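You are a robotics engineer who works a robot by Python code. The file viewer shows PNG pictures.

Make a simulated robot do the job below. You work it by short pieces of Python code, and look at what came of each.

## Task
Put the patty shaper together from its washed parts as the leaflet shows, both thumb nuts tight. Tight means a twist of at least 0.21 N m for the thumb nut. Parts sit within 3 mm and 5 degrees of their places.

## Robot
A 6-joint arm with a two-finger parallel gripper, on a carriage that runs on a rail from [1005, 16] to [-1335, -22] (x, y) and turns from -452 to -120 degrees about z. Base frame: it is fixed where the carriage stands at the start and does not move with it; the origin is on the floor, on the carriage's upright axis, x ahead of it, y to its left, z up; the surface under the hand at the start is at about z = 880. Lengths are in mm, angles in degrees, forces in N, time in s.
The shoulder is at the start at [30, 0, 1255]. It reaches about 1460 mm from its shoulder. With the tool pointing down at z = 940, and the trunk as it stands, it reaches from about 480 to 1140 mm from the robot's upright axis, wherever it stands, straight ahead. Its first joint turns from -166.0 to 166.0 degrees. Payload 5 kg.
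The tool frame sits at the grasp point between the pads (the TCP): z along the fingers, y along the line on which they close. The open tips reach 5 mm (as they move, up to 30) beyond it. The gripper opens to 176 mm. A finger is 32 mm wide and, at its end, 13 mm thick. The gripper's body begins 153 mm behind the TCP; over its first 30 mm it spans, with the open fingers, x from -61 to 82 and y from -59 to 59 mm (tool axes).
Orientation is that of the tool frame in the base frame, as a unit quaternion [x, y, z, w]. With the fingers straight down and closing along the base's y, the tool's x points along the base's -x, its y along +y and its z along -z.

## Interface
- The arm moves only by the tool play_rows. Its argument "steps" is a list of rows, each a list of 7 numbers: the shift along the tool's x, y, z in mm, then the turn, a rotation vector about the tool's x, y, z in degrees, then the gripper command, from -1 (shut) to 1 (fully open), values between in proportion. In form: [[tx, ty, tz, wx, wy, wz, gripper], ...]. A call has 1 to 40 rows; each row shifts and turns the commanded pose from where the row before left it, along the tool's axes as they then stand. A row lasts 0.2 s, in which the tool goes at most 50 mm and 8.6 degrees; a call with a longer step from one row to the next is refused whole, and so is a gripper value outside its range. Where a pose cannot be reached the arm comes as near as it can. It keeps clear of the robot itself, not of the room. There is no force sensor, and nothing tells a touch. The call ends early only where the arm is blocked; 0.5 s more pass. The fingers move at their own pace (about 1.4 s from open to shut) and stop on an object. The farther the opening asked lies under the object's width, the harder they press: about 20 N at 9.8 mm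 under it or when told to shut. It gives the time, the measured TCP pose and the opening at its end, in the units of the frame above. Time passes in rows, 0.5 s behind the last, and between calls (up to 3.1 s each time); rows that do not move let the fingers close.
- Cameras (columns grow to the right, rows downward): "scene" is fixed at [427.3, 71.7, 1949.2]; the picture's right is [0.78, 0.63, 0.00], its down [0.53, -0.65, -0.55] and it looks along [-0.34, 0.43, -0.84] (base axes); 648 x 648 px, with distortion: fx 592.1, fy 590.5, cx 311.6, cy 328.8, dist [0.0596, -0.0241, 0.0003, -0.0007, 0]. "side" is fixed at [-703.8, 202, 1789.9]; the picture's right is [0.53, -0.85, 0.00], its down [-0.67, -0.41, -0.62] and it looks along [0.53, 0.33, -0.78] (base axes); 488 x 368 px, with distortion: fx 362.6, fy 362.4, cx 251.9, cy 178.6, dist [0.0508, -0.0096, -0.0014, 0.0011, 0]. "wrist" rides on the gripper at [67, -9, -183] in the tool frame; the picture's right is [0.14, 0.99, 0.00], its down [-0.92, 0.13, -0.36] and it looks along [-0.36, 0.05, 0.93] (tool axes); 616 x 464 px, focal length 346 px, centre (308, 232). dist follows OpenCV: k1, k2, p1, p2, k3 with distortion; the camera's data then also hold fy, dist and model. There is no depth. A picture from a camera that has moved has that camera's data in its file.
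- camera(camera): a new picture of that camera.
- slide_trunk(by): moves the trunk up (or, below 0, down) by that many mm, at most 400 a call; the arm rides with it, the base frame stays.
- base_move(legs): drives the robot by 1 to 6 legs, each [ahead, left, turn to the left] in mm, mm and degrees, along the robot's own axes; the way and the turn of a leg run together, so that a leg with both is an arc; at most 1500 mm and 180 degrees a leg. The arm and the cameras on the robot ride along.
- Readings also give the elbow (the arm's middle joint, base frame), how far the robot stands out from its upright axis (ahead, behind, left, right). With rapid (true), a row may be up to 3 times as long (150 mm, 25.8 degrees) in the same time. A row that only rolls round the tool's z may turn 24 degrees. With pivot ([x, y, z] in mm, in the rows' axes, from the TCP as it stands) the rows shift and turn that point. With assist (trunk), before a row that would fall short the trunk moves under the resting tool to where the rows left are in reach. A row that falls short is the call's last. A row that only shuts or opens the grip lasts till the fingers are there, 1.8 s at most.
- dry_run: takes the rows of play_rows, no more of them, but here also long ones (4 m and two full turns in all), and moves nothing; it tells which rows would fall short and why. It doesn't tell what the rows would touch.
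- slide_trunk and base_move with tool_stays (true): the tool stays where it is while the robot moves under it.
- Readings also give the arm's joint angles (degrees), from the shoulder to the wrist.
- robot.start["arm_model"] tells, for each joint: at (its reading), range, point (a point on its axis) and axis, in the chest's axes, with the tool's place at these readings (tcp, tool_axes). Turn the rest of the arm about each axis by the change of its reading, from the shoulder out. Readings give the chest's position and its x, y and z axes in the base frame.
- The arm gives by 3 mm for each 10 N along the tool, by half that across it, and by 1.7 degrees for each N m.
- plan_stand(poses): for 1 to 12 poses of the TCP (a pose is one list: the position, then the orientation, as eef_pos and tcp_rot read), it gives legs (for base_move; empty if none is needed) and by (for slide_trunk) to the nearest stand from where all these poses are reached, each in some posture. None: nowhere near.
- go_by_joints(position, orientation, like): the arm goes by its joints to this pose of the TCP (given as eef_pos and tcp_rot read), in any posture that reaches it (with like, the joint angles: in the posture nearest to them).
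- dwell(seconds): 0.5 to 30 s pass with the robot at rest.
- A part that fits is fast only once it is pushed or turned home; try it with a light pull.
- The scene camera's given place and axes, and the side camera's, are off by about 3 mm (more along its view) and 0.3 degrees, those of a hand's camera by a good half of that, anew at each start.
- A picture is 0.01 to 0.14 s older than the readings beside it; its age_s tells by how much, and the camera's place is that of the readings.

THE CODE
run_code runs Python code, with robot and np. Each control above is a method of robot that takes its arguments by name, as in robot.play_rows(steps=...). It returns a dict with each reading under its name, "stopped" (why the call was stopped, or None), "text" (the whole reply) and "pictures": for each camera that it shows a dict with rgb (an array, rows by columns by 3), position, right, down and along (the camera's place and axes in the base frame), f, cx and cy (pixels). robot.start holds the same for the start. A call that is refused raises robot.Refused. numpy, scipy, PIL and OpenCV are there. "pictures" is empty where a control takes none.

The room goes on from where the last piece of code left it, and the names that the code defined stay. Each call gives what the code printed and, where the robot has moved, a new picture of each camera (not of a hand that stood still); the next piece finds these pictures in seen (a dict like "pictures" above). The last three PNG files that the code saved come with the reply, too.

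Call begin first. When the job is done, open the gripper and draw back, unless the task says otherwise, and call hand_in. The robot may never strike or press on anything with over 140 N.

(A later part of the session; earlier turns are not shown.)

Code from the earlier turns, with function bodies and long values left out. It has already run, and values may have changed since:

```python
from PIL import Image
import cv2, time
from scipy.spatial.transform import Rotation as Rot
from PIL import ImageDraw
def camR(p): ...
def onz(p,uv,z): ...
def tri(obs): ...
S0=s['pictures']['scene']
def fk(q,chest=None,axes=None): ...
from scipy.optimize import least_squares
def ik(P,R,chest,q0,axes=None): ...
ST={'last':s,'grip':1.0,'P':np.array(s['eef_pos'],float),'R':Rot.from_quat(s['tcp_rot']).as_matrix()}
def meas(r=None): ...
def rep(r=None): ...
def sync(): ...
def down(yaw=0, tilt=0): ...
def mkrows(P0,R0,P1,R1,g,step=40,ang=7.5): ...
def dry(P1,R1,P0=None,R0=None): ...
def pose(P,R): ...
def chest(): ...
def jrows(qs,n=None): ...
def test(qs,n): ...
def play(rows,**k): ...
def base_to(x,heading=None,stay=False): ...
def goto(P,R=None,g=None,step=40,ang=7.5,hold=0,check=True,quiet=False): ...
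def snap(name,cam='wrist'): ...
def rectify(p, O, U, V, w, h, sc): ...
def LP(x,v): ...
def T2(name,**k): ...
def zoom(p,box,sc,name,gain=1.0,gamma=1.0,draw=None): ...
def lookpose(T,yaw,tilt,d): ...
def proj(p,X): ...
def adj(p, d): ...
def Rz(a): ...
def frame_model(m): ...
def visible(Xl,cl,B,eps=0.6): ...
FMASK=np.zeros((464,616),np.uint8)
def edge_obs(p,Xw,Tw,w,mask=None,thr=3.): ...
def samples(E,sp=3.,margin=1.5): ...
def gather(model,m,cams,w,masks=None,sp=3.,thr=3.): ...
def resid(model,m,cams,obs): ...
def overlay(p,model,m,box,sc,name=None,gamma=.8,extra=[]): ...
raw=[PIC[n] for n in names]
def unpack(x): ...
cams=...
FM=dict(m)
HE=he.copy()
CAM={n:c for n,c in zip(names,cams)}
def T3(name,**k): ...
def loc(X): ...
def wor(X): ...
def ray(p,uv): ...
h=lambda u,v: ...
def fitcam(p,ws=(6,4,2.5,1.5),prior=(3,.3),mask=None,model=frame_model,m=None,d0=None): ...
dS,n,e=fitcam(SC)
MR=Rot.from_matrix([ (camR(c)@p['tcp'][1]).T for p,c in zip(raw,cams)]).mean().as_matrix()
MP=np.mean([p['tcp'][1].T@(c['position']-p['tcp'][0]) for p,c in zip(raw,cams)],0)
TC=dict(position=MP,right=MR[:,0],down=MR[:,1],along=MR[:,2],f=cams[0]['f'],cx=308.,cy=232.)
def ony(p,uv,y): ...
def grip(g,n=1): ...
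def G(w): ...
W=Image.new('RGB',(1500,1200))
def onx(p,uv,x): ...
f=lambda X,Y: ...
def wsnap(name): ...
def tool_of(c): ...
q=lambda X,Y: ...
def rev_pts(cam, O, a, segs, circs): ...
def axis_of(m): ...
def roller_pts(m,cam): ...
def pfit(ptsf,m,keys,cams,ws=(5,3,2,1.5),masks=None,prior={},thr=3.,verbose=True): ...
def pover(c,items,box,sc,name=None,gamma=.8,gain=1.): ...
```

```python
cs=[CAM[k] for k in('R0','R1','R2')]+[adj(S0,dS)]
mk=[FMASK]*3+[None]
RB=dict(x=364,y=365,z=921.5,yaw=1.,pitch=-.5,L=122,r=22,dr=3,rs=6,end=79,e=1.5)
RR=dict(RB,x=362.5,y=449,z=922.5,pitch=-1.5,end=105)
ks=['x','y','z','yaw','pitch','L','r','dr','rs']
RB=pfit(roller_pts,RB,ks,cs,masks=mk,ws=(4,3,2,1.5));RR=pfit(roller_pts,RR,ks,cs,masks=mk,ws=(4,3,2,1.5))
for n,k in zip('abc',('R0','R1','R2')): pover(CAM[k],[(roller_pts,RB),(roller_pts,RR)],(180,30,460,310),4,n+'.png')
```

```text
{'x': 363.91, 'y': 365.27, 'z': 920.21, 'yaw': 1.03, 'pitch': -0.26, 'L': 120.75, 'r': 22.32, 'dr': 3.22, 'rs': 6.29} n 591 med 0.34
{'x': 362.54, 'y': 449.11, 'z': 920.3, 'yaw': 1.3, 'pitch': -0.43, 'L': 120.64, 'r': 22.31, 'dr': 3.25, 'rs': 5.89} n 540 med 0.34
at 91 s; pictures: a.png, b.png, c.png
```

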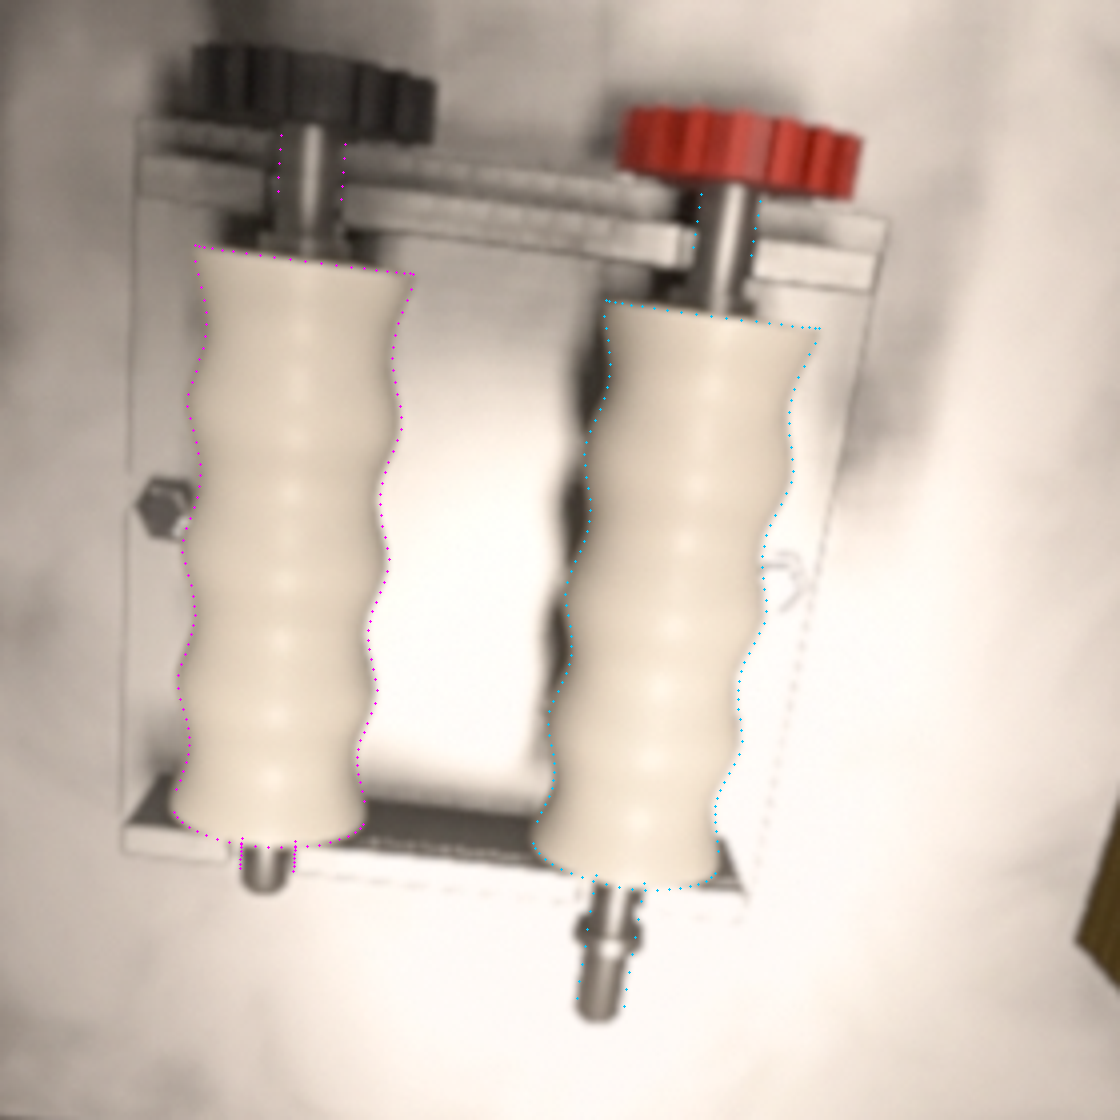

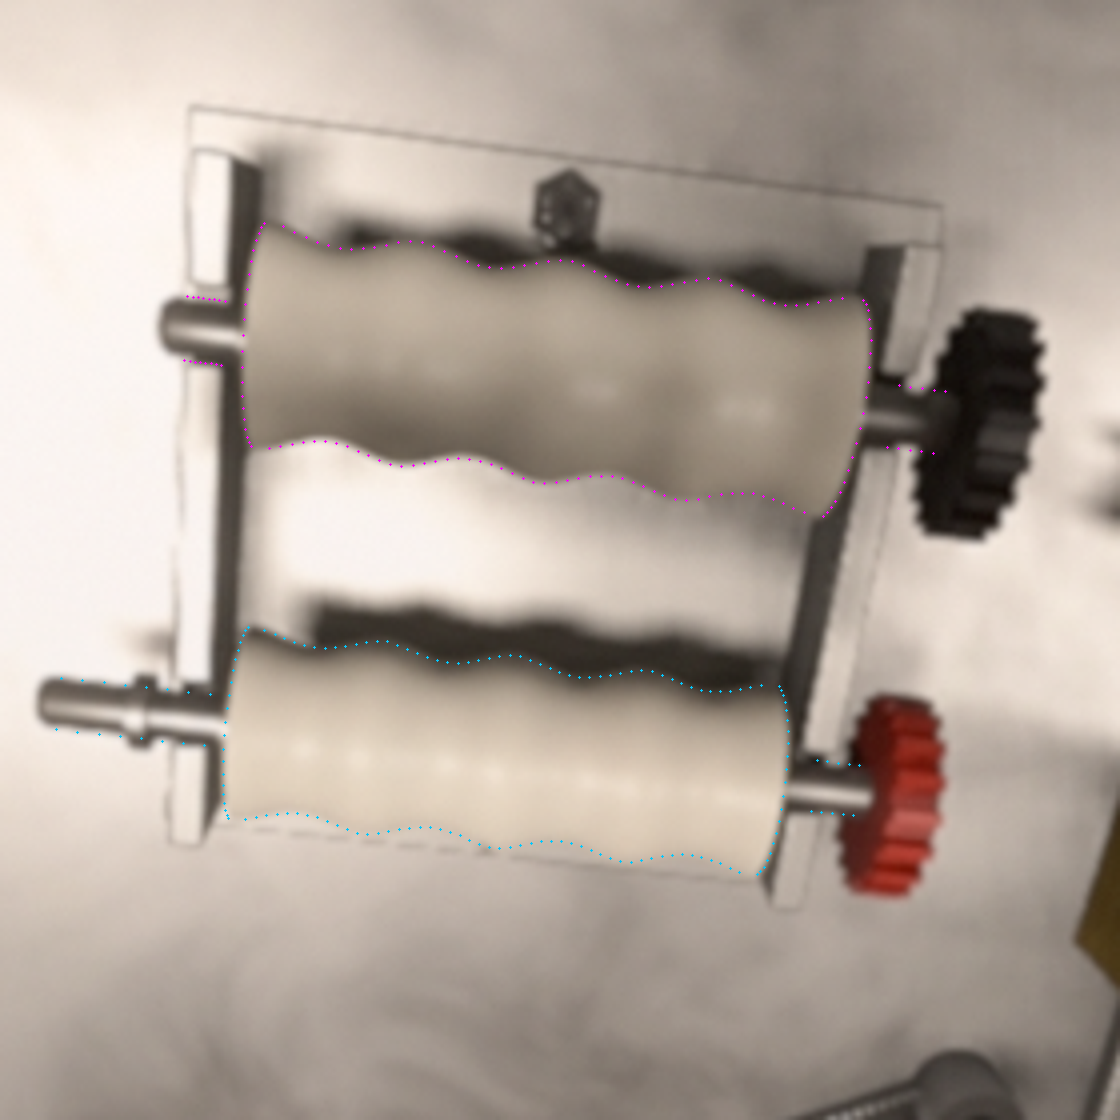

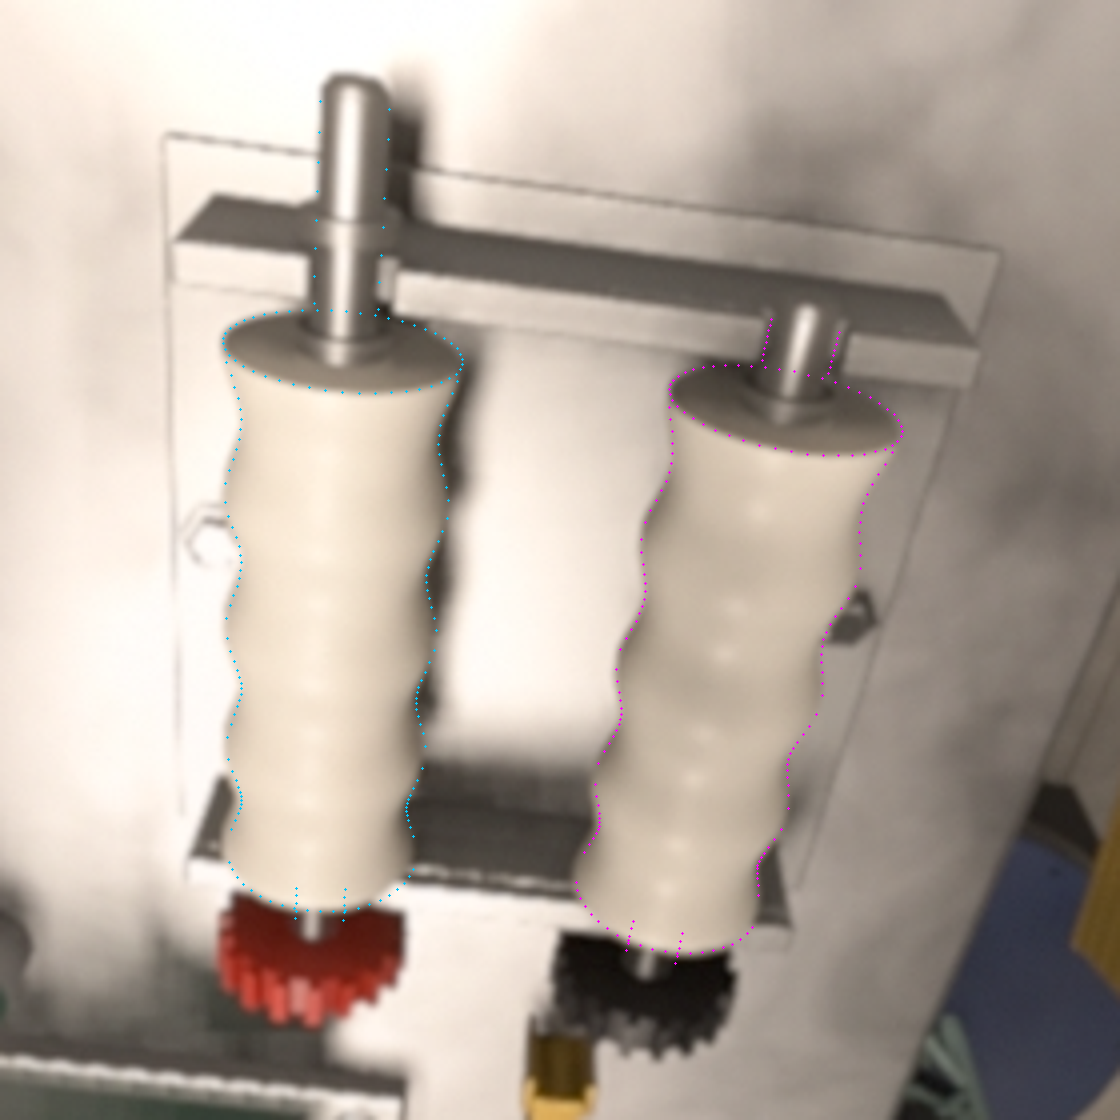

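```python
def boxpts(lo,hi): return np.array([[x,y,z] for x in(lo[0],hi[0]) for y in(lo[1],hi[1]) for z in(lo[2],hi[2])],float)
def hullmask(M,c,X,grow=2):
    Xc=(X-c['position'])@np.array(c['along'])
    X=X[Xc>15]
    if len(X)<3: return M
    uv=np.clip(proj(c,X),-3000,3000);h=cv2.convexHull(uv.astype(np.float32)).astype(np.int32)
    cv2.fillPoly(M,[h[:,0]],1);cv2.polylines(M,[h[:,0]],True,1,2*grow);return M
def fmask(w):
    if w>170: return FMASK.copy()
    M=np.zeros((464,616),np.uint8);cv2.fillPoly(M,[np.array([(0,382),(616,442),(616,464),(0,464)])],1)
    tip=np.interp(w,[0,50,80,120,176],[27,29,28,21,5])
    for sg in(-1,1):
        for lo,hi in [((-15,w/2,tip-42),(17.5,w/2+13,tip)),((-19,w/2+2,tip-64),(21,w/2+29,tip-36)),((-16,w/2-1-w*.06,tip-112),(18,w/2+22,tip-42)),((-19,w/2+3-w*.1,tip-118),(21,w/2+31,tip-88)),((-16,w*.3+8,-153),(18,w/2+32,tip-110))]:
            X=boxpts(lo,hi);X[:,1]*=sg;hullmask(M,TC,X,2)
    return M
OCC=[]   # world point clouds that hide the frame
HELD=[]  # tool-frame point clouds
BIAS={'t':np.zeros(3),'r':np.zeros(3)}
def wcam(p):
    c=adj(p,HE);Rb=Rot.from_rotvec(np.radians(BIAS['r'])).as_matrix();C0=np.array([57,511,1030.])
    c['position']=Rb@(c['position']-C0)+C0+BIAS['t']
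    for k in('right','down','along'): c[k]=Rb@c[k]
    return c
def wsnap(name):
    p=snap(name);p['open']=ST['last']['opening'];c=wcam(p);CAM[name]=c;return c
def wmask(c):
    M=fmask(c['open'])
    for X in OCC: hullmask(M,c,X)
    for X in HELD: hullmask(M,TC,X)
    return M
def look(name='cur',fit=True,ws=(2.5,1.5),prior=(.45,.08),verbose=True):
    c=wsnap(name);P0,R0=tool_of(c)
    if fit:
        d,n,e=fitcam(c,ws=ws,prior=prior,mask=wmask(c));c=adj(c,d);CAM[name]=c
    P,R=tool_of(c)
    if verbose: print(name,'tool',np.round(P,2).tolist(),'-cmd',np.round(P-ST['P'],2).tolist(),'rot-cmd',np.round(Rot.from_matrix(R@ST['R'].T).as_rotvec(degrees=True),2).tolist(),*(('fit-given',np.round(P-P0,2).tolist(),n,round(e,2)) if fit else ()))
    return P,R
goto([150,480,1120],down(1,0),g=G(62));goto([42,534,1100],down(1,0),hold=1)
look()
for d in [(0,0,0),(.5,0,0),(.5,0,0),(-.5,0,0),(-.5,0,0),(0,.5,0),(0,.5,0),(0,-.5,0),(0,-.5,0),(0,0,-5),(0,0,5)]:
    goto(ST['P']+d,quiet=True);print(d,end=' ');look()
c=CAM['cur'];a=c['rgb'].copy();a[wmask(c)>0]//=2;Image.fromarray(a).resize((1232,928)).save('a.png')
```

```text
t 95.9 pos [ 151.1  480.2 1118.9] cmd [ 150.  480. 1120.] drot [-0.11, -0.12, 0.26] open 61.6 q [23.9, 29.7, 0.0, 112.4, -0.3, 37.8, 41.0] stop None
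t 97.2 pos [  41.5  534.2 1098.5] cmd [  42.  534. 1100.] drot [-0.23, -0.23, 0.38] open 61.6 q [13.8, 29.1, 0.0, 117.7, -0.5, 33.3, 51.1] stop None
cur tool [42.25, 533.62, 1098.65] -cmd [0.25, -0.38, -1.35] rot-cmd [-0.14, -0.27, 0.49] fit-given [0.41, 0.53, -0.9] 323 0.18
(0, 0, 0) cur tool [42.5, 533.74, 1098.26] -cmd [0.5, -0.26, -1.74] rot-cmd [-0.09, -0.01, 0.48] fit-given [0.77, 0.41, 0.99] 327 0.2
(0.5, 0, 0) cur tool [42.48, 533.75, 1098.25] -cmd [-0.02, -0.25, -1.75] rot-cmd [-0.06, 0.05, 0.49] fit-given [0.82, 0.41, 1.04] 329 0.22
(0.5, 0, 0) cur tool [43.96, 533.64, 1098.61] -cmd [0.96, -0.36, -1.39] rot-cmd [-0.02, 0.1, 0.43] fit-given [0.43, 0.09, 0.06] 345 0.21
(-0.5, 0, 0) cur tool [43.92, 533.62, 1098.53] -cmd [1.42, -0.38, -1.47] rot-cmd [-0.02, 0.09, 0.46] fit-given [0.43, 0.09, 0.06] 323 0.2
(-0.5, 0, 0) cur tool [42.35, 532.85, 1098.35] -cmd [0.35, -1.15, -1.65] rot-cmd [-0.04, 0.07, 0.47] fit-given [0.36, 0.22, -0.3] 329 0.17
(0, 0.5, 0) cur tool [43.2, 533.51, 1098.24] -cmd [1.2, -0.99, -1.76] rot-cmd [0.05, 0.07, 0.49] fit-given [0.72, 1.64, 1.03] 332 0.24
(0, 0.5, 0) cur tool [42.6, 534.41, 1098.34] -cmd [0.6, -0.59, -1.66] rot-cmd [-0.05, 0.07, 0.45] fit-given [-0.47, 0.3, 0.38] 319 0.19
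(0, -0.5, 0) cur tool [43.2, 533.57, 1098.2] -cmd [1.2, -0.93, -1.8] rot-cmd [0.02, 0.12, 0.49] fit-given [0.58, 1.42, 0.95] 333 0.23
(0, -0.5, 0) cur tool [43.2, 533.5, 1098.26] -cmd [1.2, -0.5, -1.74] rot-cmd [0.01, 0.1, 0.48] fit-given [0.66, 1.37, 1.0] 339 0.22
(0, 0, -5) cur tool [43.08, 533.62, 1094.43] -cmd [1.08, -0.38, -0.57] rot-cmd [-0.1, 0.1, 0.45] fit-given [-0.35, 0.51, -0.7] 339 0.22
(0, 0, 5) cur tool [42.99, 533.86, 1099.26] -cmd [0.99, -0.14, -0.74] rot-cmd [-0.12, 0.03, 0.45] fit-given [0.81, 0.11, 0.14] 330 0.18
at 102 s; pictures: scene, wrist, side, a.png
```

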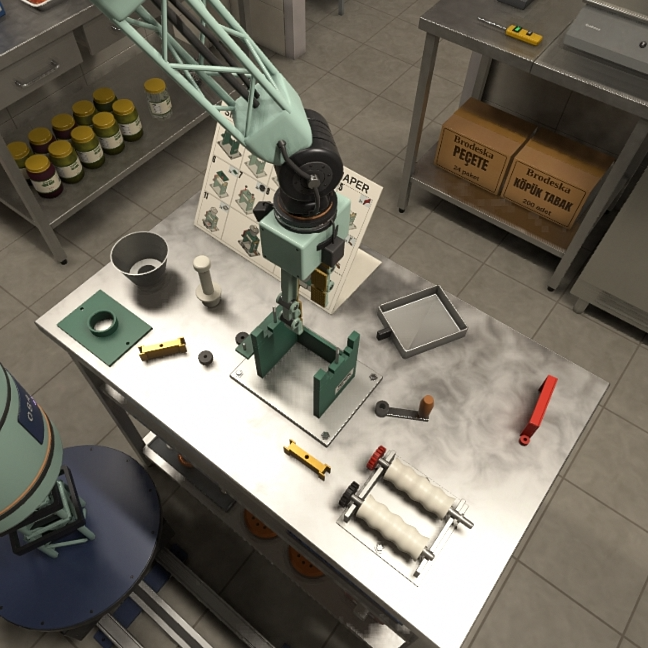

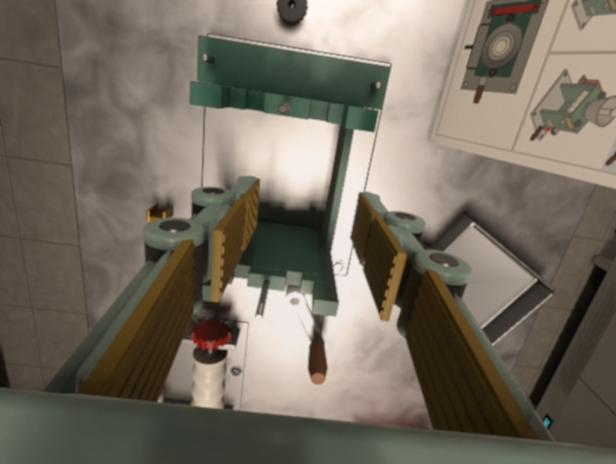

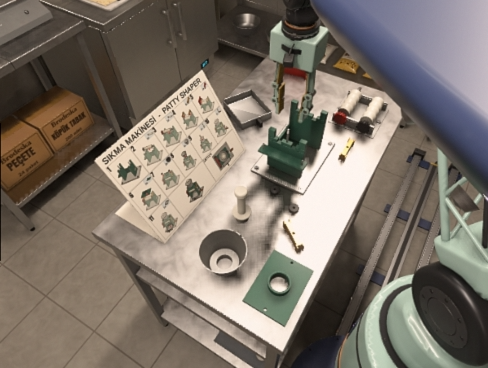

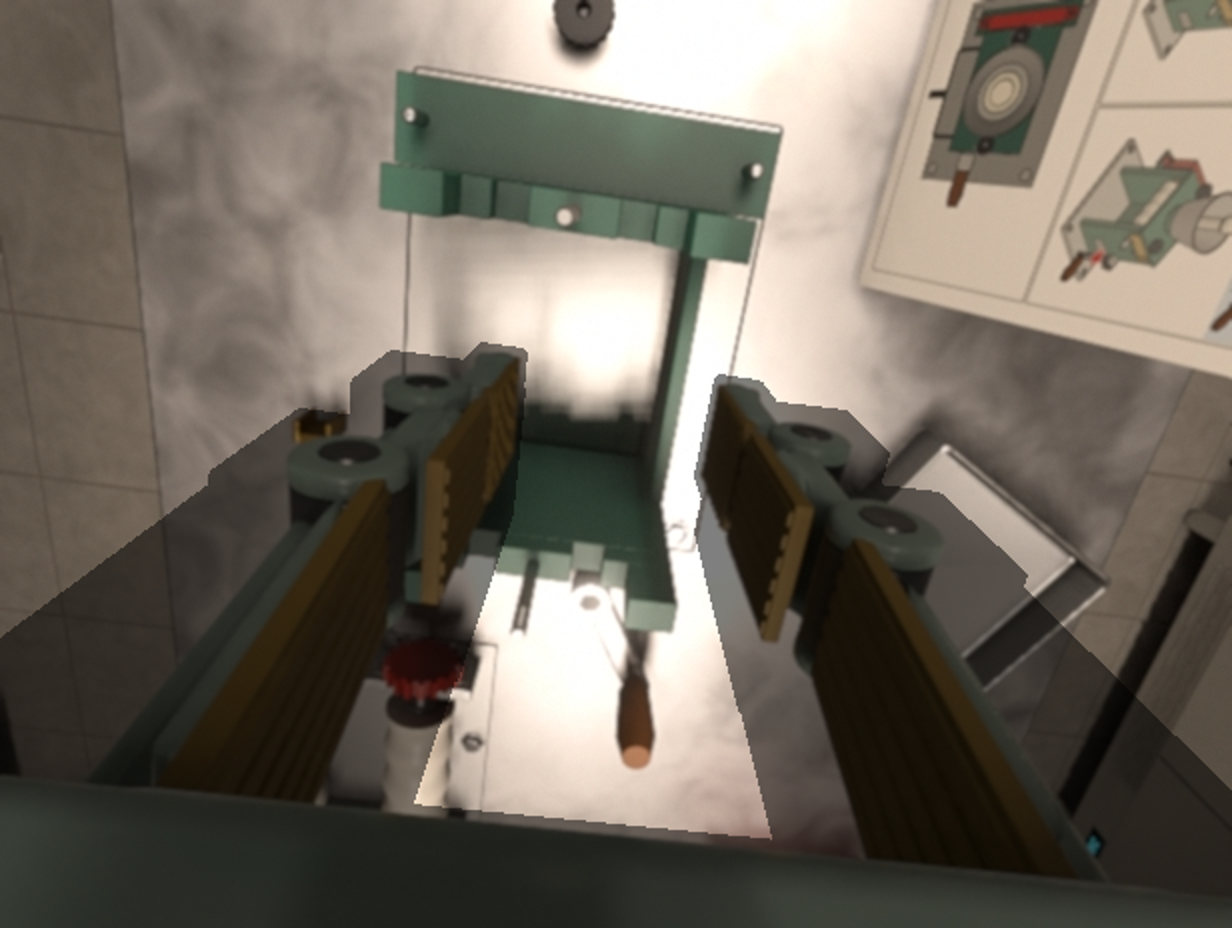

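```python
OFF={'p':np.array([.6,-.2,-1.2]),'r':np.array([-.05,.05,.45])}
def cmd_of(P,R): return np.array(P,float)-OFF['p'],Rot.from_rotvec(-np.radians(OFF['r'])).as_matrix()@R
TG={}
def move(P,R=None,**k):
    R=TG['R'] if R is None else R;TG['P']=np.array(P,float);TG['R']=R
    k.setdefault('quiet',True);goto(*cmd_of(P,R),**k)
def rel(d,**k): move(TG['P']+np.array(d,float),**k)
def learn(P,R,gain=1.,rot=True):
    OFF['p']=OFF['p']+gain*((P-ST['P'])-OFF['p'])
    if rot: OFF['r']=OFF['r']+gain*(Rot.from_matrix(R@ST['R'].T).as_rotvec(degrees=True)-OFF['r'])
def err(P,R): return P-TG['P'],Rot.from_matrix(R@TG['R'].T).as_rotvec(degrees=True)
def servo(P=None,R=None,tol=.45,tolz=1.,n=5,name='cur',**k):
    if P is not None: move(P,R,hold=1)
    for i in range(n):
        Pt,Rt=look(name,verbose=False,**k);e,er=err(Pt,Rt)
        print(' servo err',np.round(e,2).tolist(),np.round(er,2).tolist())
        if (np.abs(e[:2]).max()<tol and abs(e[2])<tolz and np.abs(er).max()<.3) or i==n-1: break
        learn(Pt,Rt,1. if i==0 else .7);move(TG['P'],TG['R'],hold=1)
    return Pt,Rt
move([200,420,1110],down(1.1,0))
move([349.7,365.0,1000],down(1.1,0),hold=1)
c=wsnap('a');print(err(*tool_of(c)))
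m=pfit(roller_pts,RB,['x','y','z','yaw'],[c],masks=[wmask(c)],prior={'z':.5},ws=(3,2,1.5))
move([349.7,365.0,937],step=20,hold=1)
c=wsnap('b');print(err(*tool_of(c)))
m=pfit(roller_pts,RB,['x','y','z','yaw'],[c],masks=[wmask(c)],prior={'z':.5},ws=(3,2,1.5))
print(tool_of(c)[1].T@(np.array([m['x'],m['y'],m['z']])-tool_of(c)[0]))
pover(c,[(roller_pts,m)],(130,0,490,400),3,'a.png')
```

```text
(array([-3.5,  0.1, -2.1]), array([-0.1,  0.3, -0.2]))
{'x': 362.62, 'y': 364.78, 'z': 919.76, 'yaw': 1.03} n 139 med 0.22
(array([-1.4,  0.2, -1.5]), array([-0. ,  0.1, -0.2]))
{'x': 363.98, 'y': 365.14, 'z': 919.57, 'yaw': 0.95} n 132 med 0.3
[-15.7  -0.3  15.9]
at 107 s; pictures: scene, wrist, side, a.png
```

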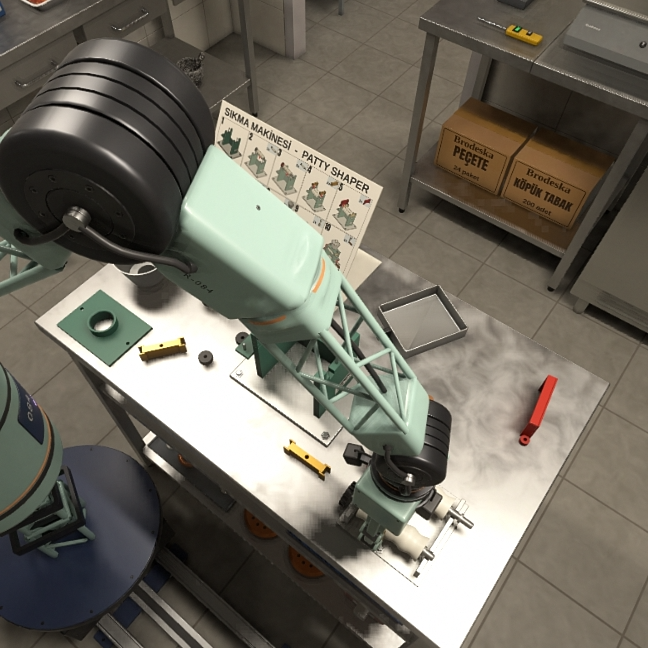

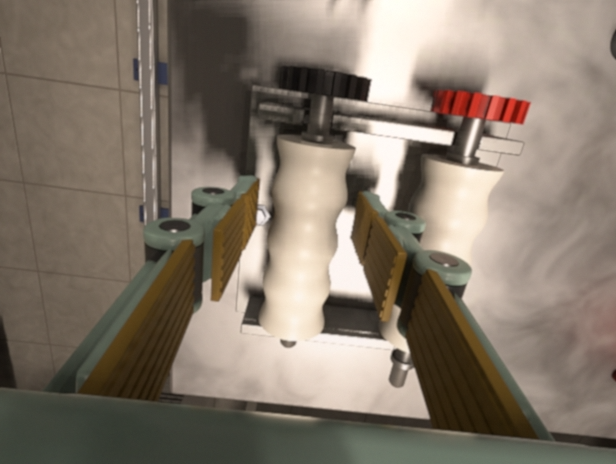

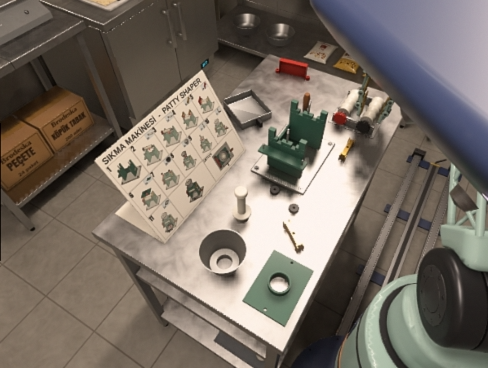

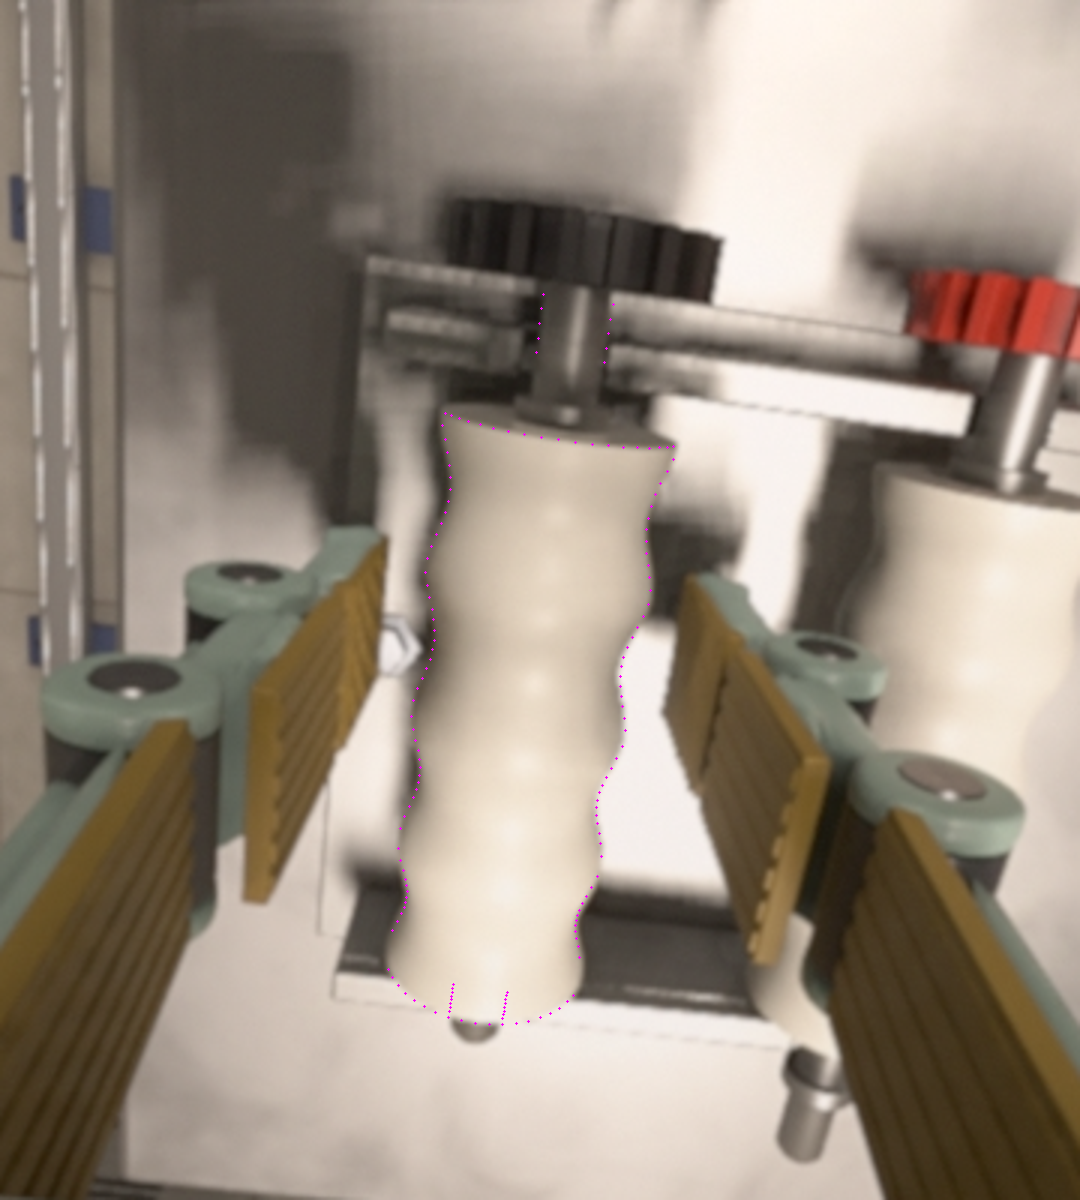

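```python
rel([1.2,0,0])
print(grip(-1))
rel([0,0,25],step=10);rel([0,0,50],step=25,hold=1)
def intool(c):
    t=dict(TC);t['rgb']=c['rgb'];t['open']=c['open'];return t
c=wsnap('a');t=intool(c);print(c['open'])
HB=pfit(roller_pts,dict(RB,x=-14.5,y=0,z=16,yaw=180,pitch=0),['x','y','z','yaw','pitch'],[t],masks=[fmask(c['open'])],prior={'z':1,'pitch':2},ws=(4,3,2,1.5))
pover(t,[(roller_pts,HB)],(130,0,490,400),3,'a.png')
```

```text
43.1
43.1
{'x': -14.27, 'y': -0.21, 'z': 15.88, 'yaw': 179.8, 'pitch': 0.49} n 92 med 0.21
at 111 s; pictures: scene, wrist, side, a.png
```

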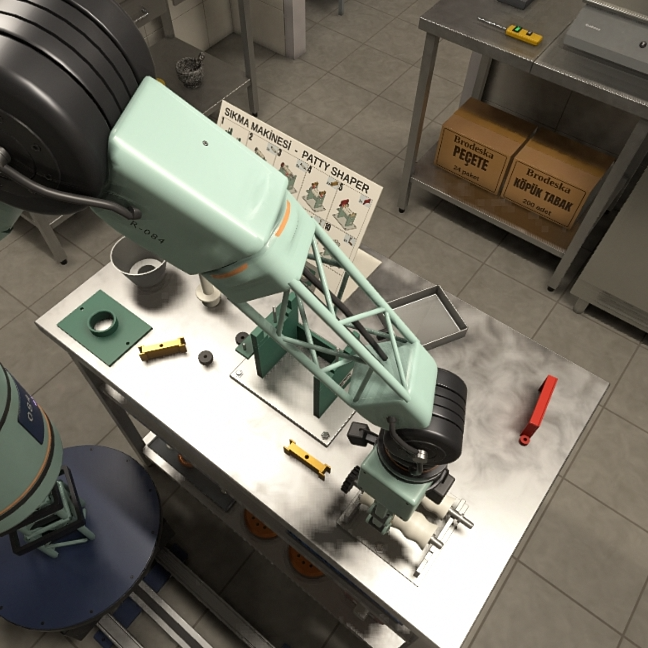

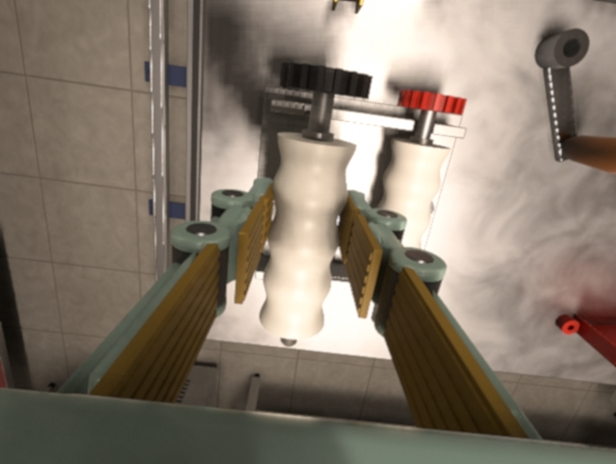

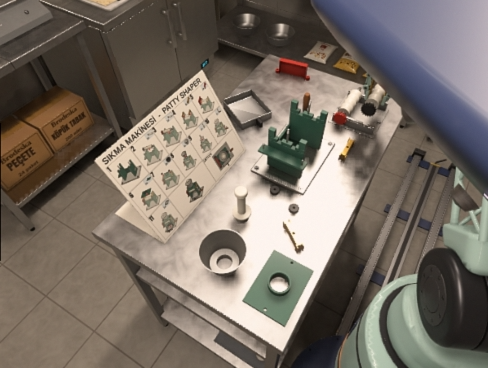

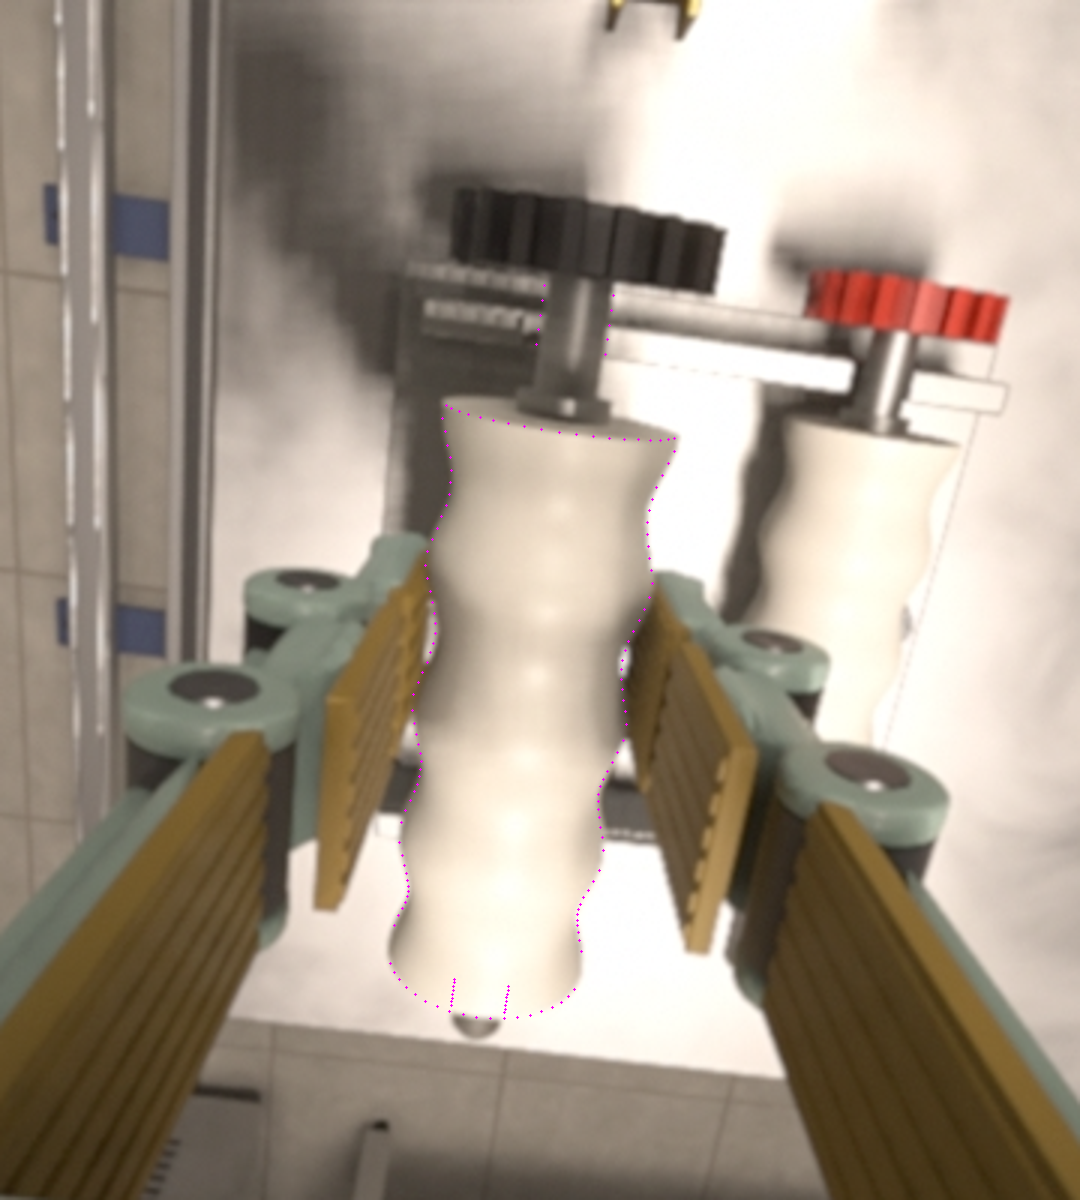

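```python
def cylpts(O,a,s0,s1,r,n=16):
    a=np.array(a,float);e1=np.cross(a,[.3,.5,.8]);e1/=np.linalg.norm(e1);e2=np.cross(a,e1);th=np.arange(n)*2*np.pi/n
    ring=r*(np.cos(th)[:,None]*e1+np.sin(th)[:,None]*e2);return np.vstack([O+s0*a+ring,O+s1*a+ring])
def roller_clouds(m,end):
    O=np.array([m['x'],m['y'],m['z']]);a=axis_of(m)
    return [cylpts(O,a,-61,61,22.5),cylpts(O,a,-97,-84,25.5),cylpts(O,a,-90,end,7),cylpts(O,a,-65,65,9)]
HELD[:]=roller_clouds(HB,80)
hb=np.array([HB['x'],HB['y'],HB['z']]);Rr=down(0.8,0)
def rpos(z,y=23.05,x=0): return wor([x,y,z])-Rr@hb
move([330,400,1125],Rr);move(rpos(1110),Rr)
servo(rpos(1085),Rr,tol=1,n=2)
servo(rpos(1045),Rr,tol=.7,n=2)
P,R=servo(rpos(1030),Rr,tol=.4)
c=CAM['cur'];t=intool(c)
m=pfit(roller_pts,HB,['x','y','z','yaw','pitch'],[t],masks=[fmask(c['open'])],prior={'z':.5,'pitch':1},ws=(2,1.5))
O=np.array([m['x'],m['y'],m['z']]);print([np.round(loc(P+R@(O+s_*axis_of(m))),2).tolist() for s_ in(-72,0,72)])
overlay(c,frame_model,FM,(170,30,450,380),4,'a.png')
```

```text
servo err [-0.04, 0.01, -1.17] [0.05, 0.03, -0.18]
 servo err [1.21, -0.31, 0.8] [0.2, 0.21, -0.18]
 servo err [-0.22, -1.14, 2.25] [0.04, 0.2, -0.24]
 servo err [-0.44, 0.68, -0.91] [-0.51, -0.07, 0.27]
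 servo err [-0.03, -0.51, -0.89] [-0.25, -0.07, 0.29]
 servo err [-0.03, 0.44, -0.42] [0.11, 0.21, -0.29]
 servo err [0.37, 0.52, -0.23] [-0.07, -0.04, 0.1]
 servo err [0.27, 0.38, 0.63] [0.02, -0.01, 0.09]
{'x': -14.38, 'y': 0.19, 'z': 16.08, 'yaw': 179.79, 'pitch': 0.12} n 96 med 0.18
[[-71.6, 23.73, 1030.57], [0.39, 23.86, 1030.43], [72.39, 23.99, 1030.3]]
at 120 s; pictures: scene, wrist, side, a.png
```

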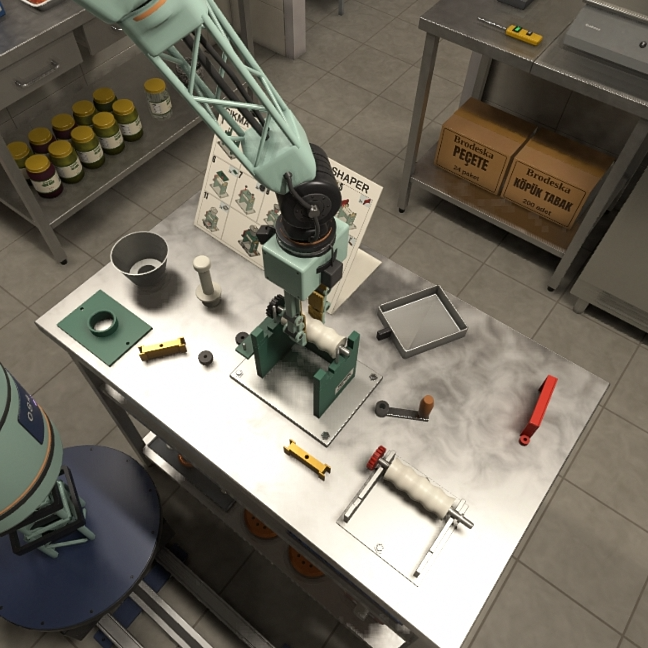

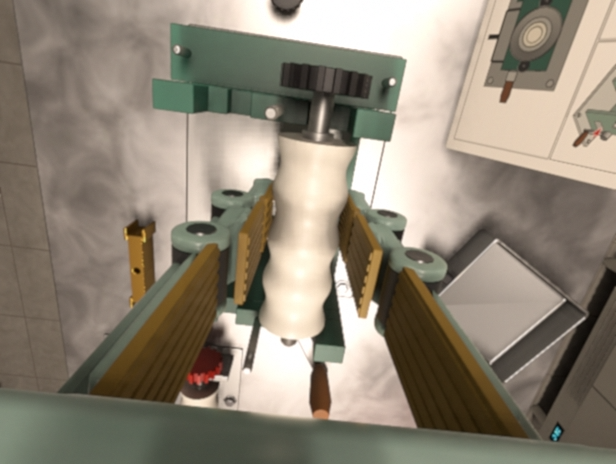

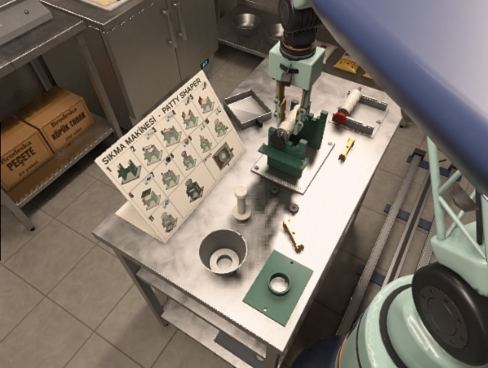

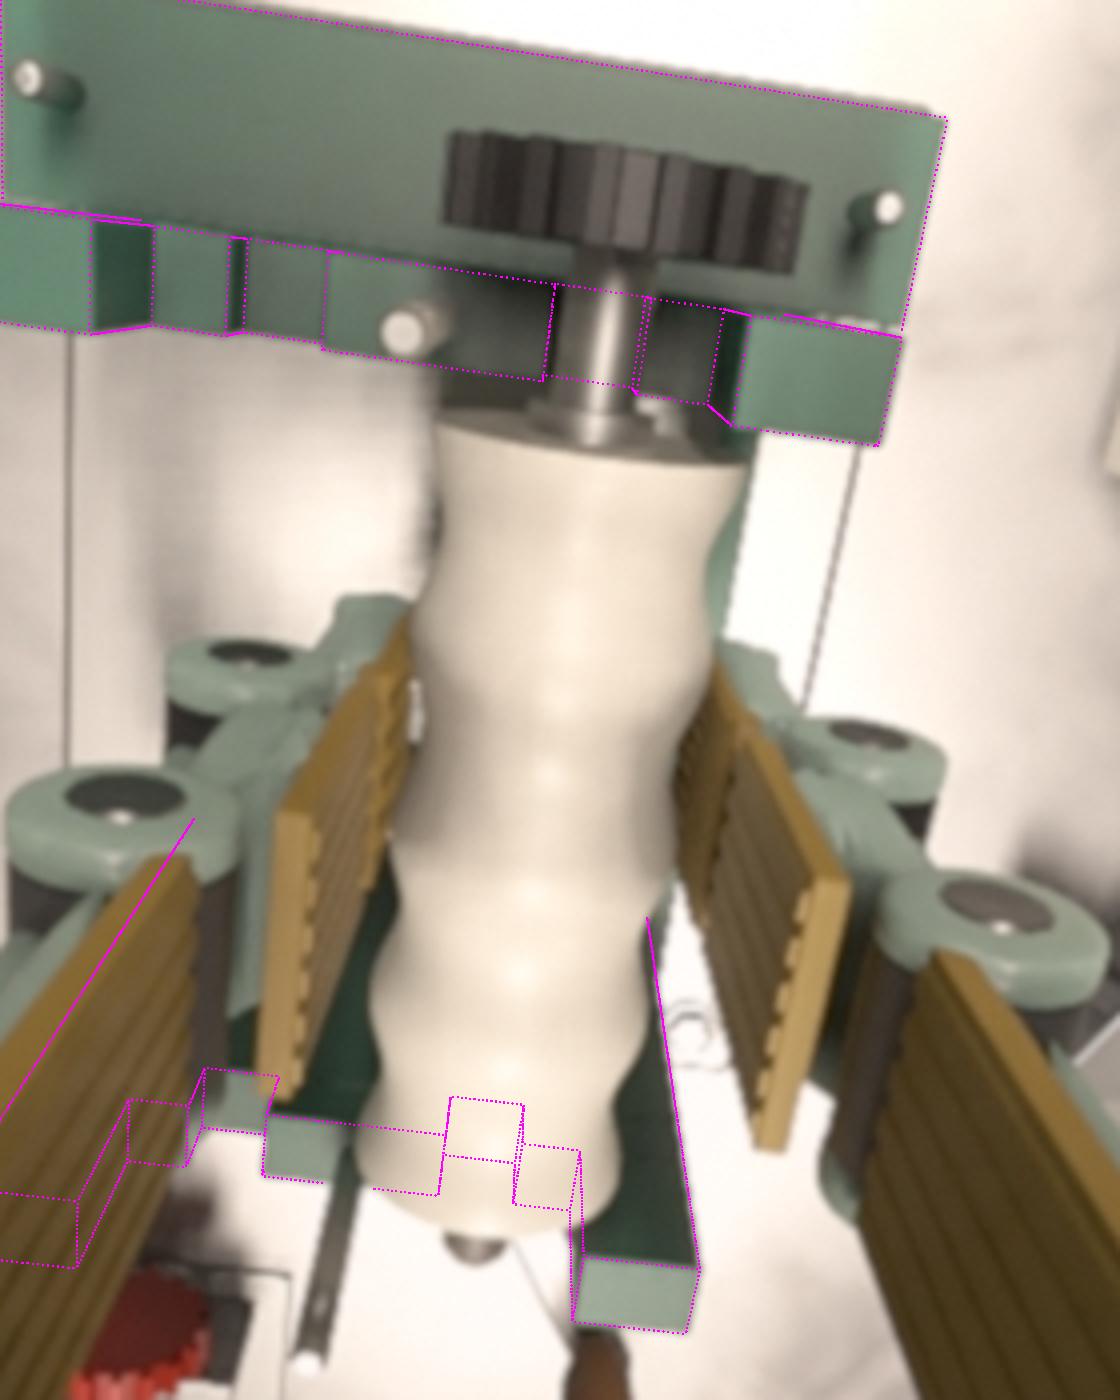

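```python
def rollstate(H):
    P,R=look(verbose=False);c=CAM['cur'];t=intool(c)
    m=pfit(roller_pts,H,['x','y','z','yaw','pitch'],[t],masks=[fmask(c['open'])],prior={'z':.7,'pitch':2},ws=(2,1.5),verbose=False)
    O=np.array([m['x'],m['y'],m['z']]);print('err',*[np.round(e,2).tolist() for e in err(P,R)],'ends',[np.round(loc(P+R@(O+s_*axis_of(m))),1).tolist() for s_ in(-72,72)],'in hand',np.round(O,1),round(m['pitch'],1));return P,R
rel([-.2,-.5,-7],step=4);rollstate(HB)
rel([0,0,-5],step=3);rollstate(HB)
```

```text
err [-0.43, 0.24, -0.09] [-0.04, -0.07, 0.11] ends [[-72.6, 23.1, 1023.1], [71.4, 23.3, 1022.8]] in hand [-14.3   0.2  15.8] 0.2
err [-0.25, 0.44, -0.47] [0.02, -0.05, 0.1] ends [[-72.7, 23.0, 1019.0], [71.3, 23.6, 1017.4]] in hand [-14.    0.1  15.2] 0.7
at 121 s; pictures: scene, wrist, side
```

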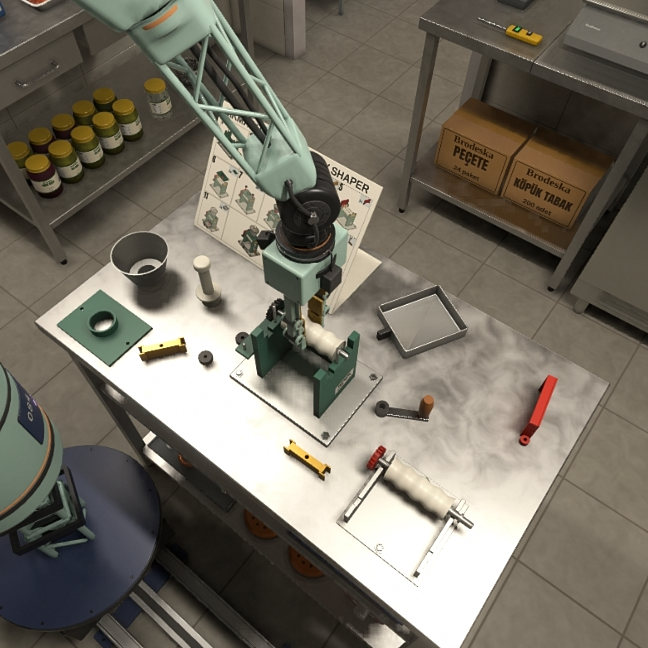

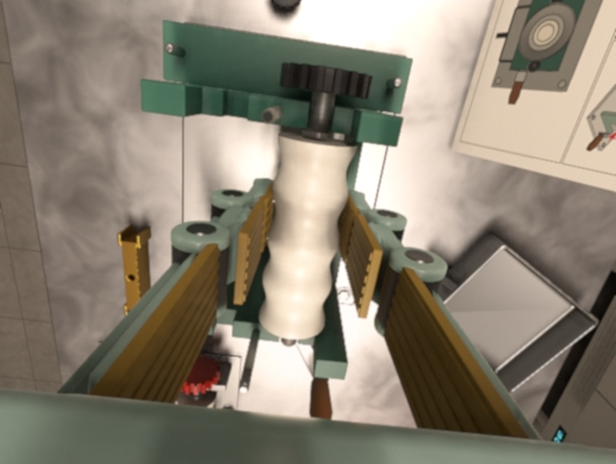

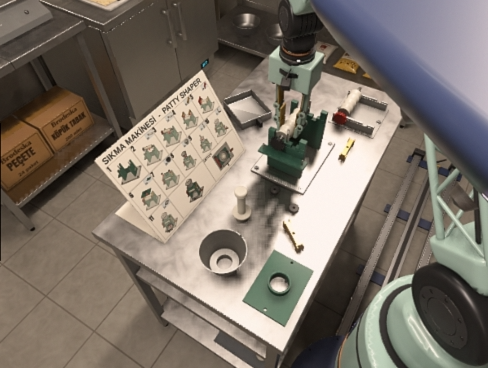

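```python
rel([.3,-.2,-4.8],step=3);rollstate(HB)
grip(G(62));rel([0,0,80],step=25);HELD.clear()
move(wor([-10,0,1105]),down(1,0),g=1,hold=3)
RBp=dict(RB);RBp.update(zip('xyz',wor([0,23,1013.4])),yaw=1,pitch=0)
OCC[:]=roller_clouds(RBp,80)
look('a');c=CAM['a'];sc=adj(snap('s','scene'),dS)
m=pfit(roller_pts,RBp,['x','y','z','yaw','pitch'],[c,sc],masks=[fmask(c['open']),None],ws=(2,1.5));print(loc([m['x'],m['y'],m['z']]))
pover(c,[(roller_pts,m)],(170,30,450,330),4,'a.png')
```

```text
err [0.58, 0.42, 0.57] [-0.08, -0.11, 0.12] ends [[-71.7, 22.8, 1015.9], [72.3, 23.3, 1013.8]] in hand [-13.8   0.   14.8] 0.9
a tool [46.73, 512.11, 1105.6] -cmd [0.17, -0.01, -0.85] rot-cmd [-0.13, 0.1, 0.16] fit-given [-0.05, 0.68, 0.92] 379 0.2
{'x': 57.35, 'y': 534.32, 'z': 1014.14, 'yaw': 0.9, 'pitch': 0.37} n 311 med 0.21
[   0.6   23.2 1014.1]
at 125 s; pictures: scene, wrist, side, a.png
```

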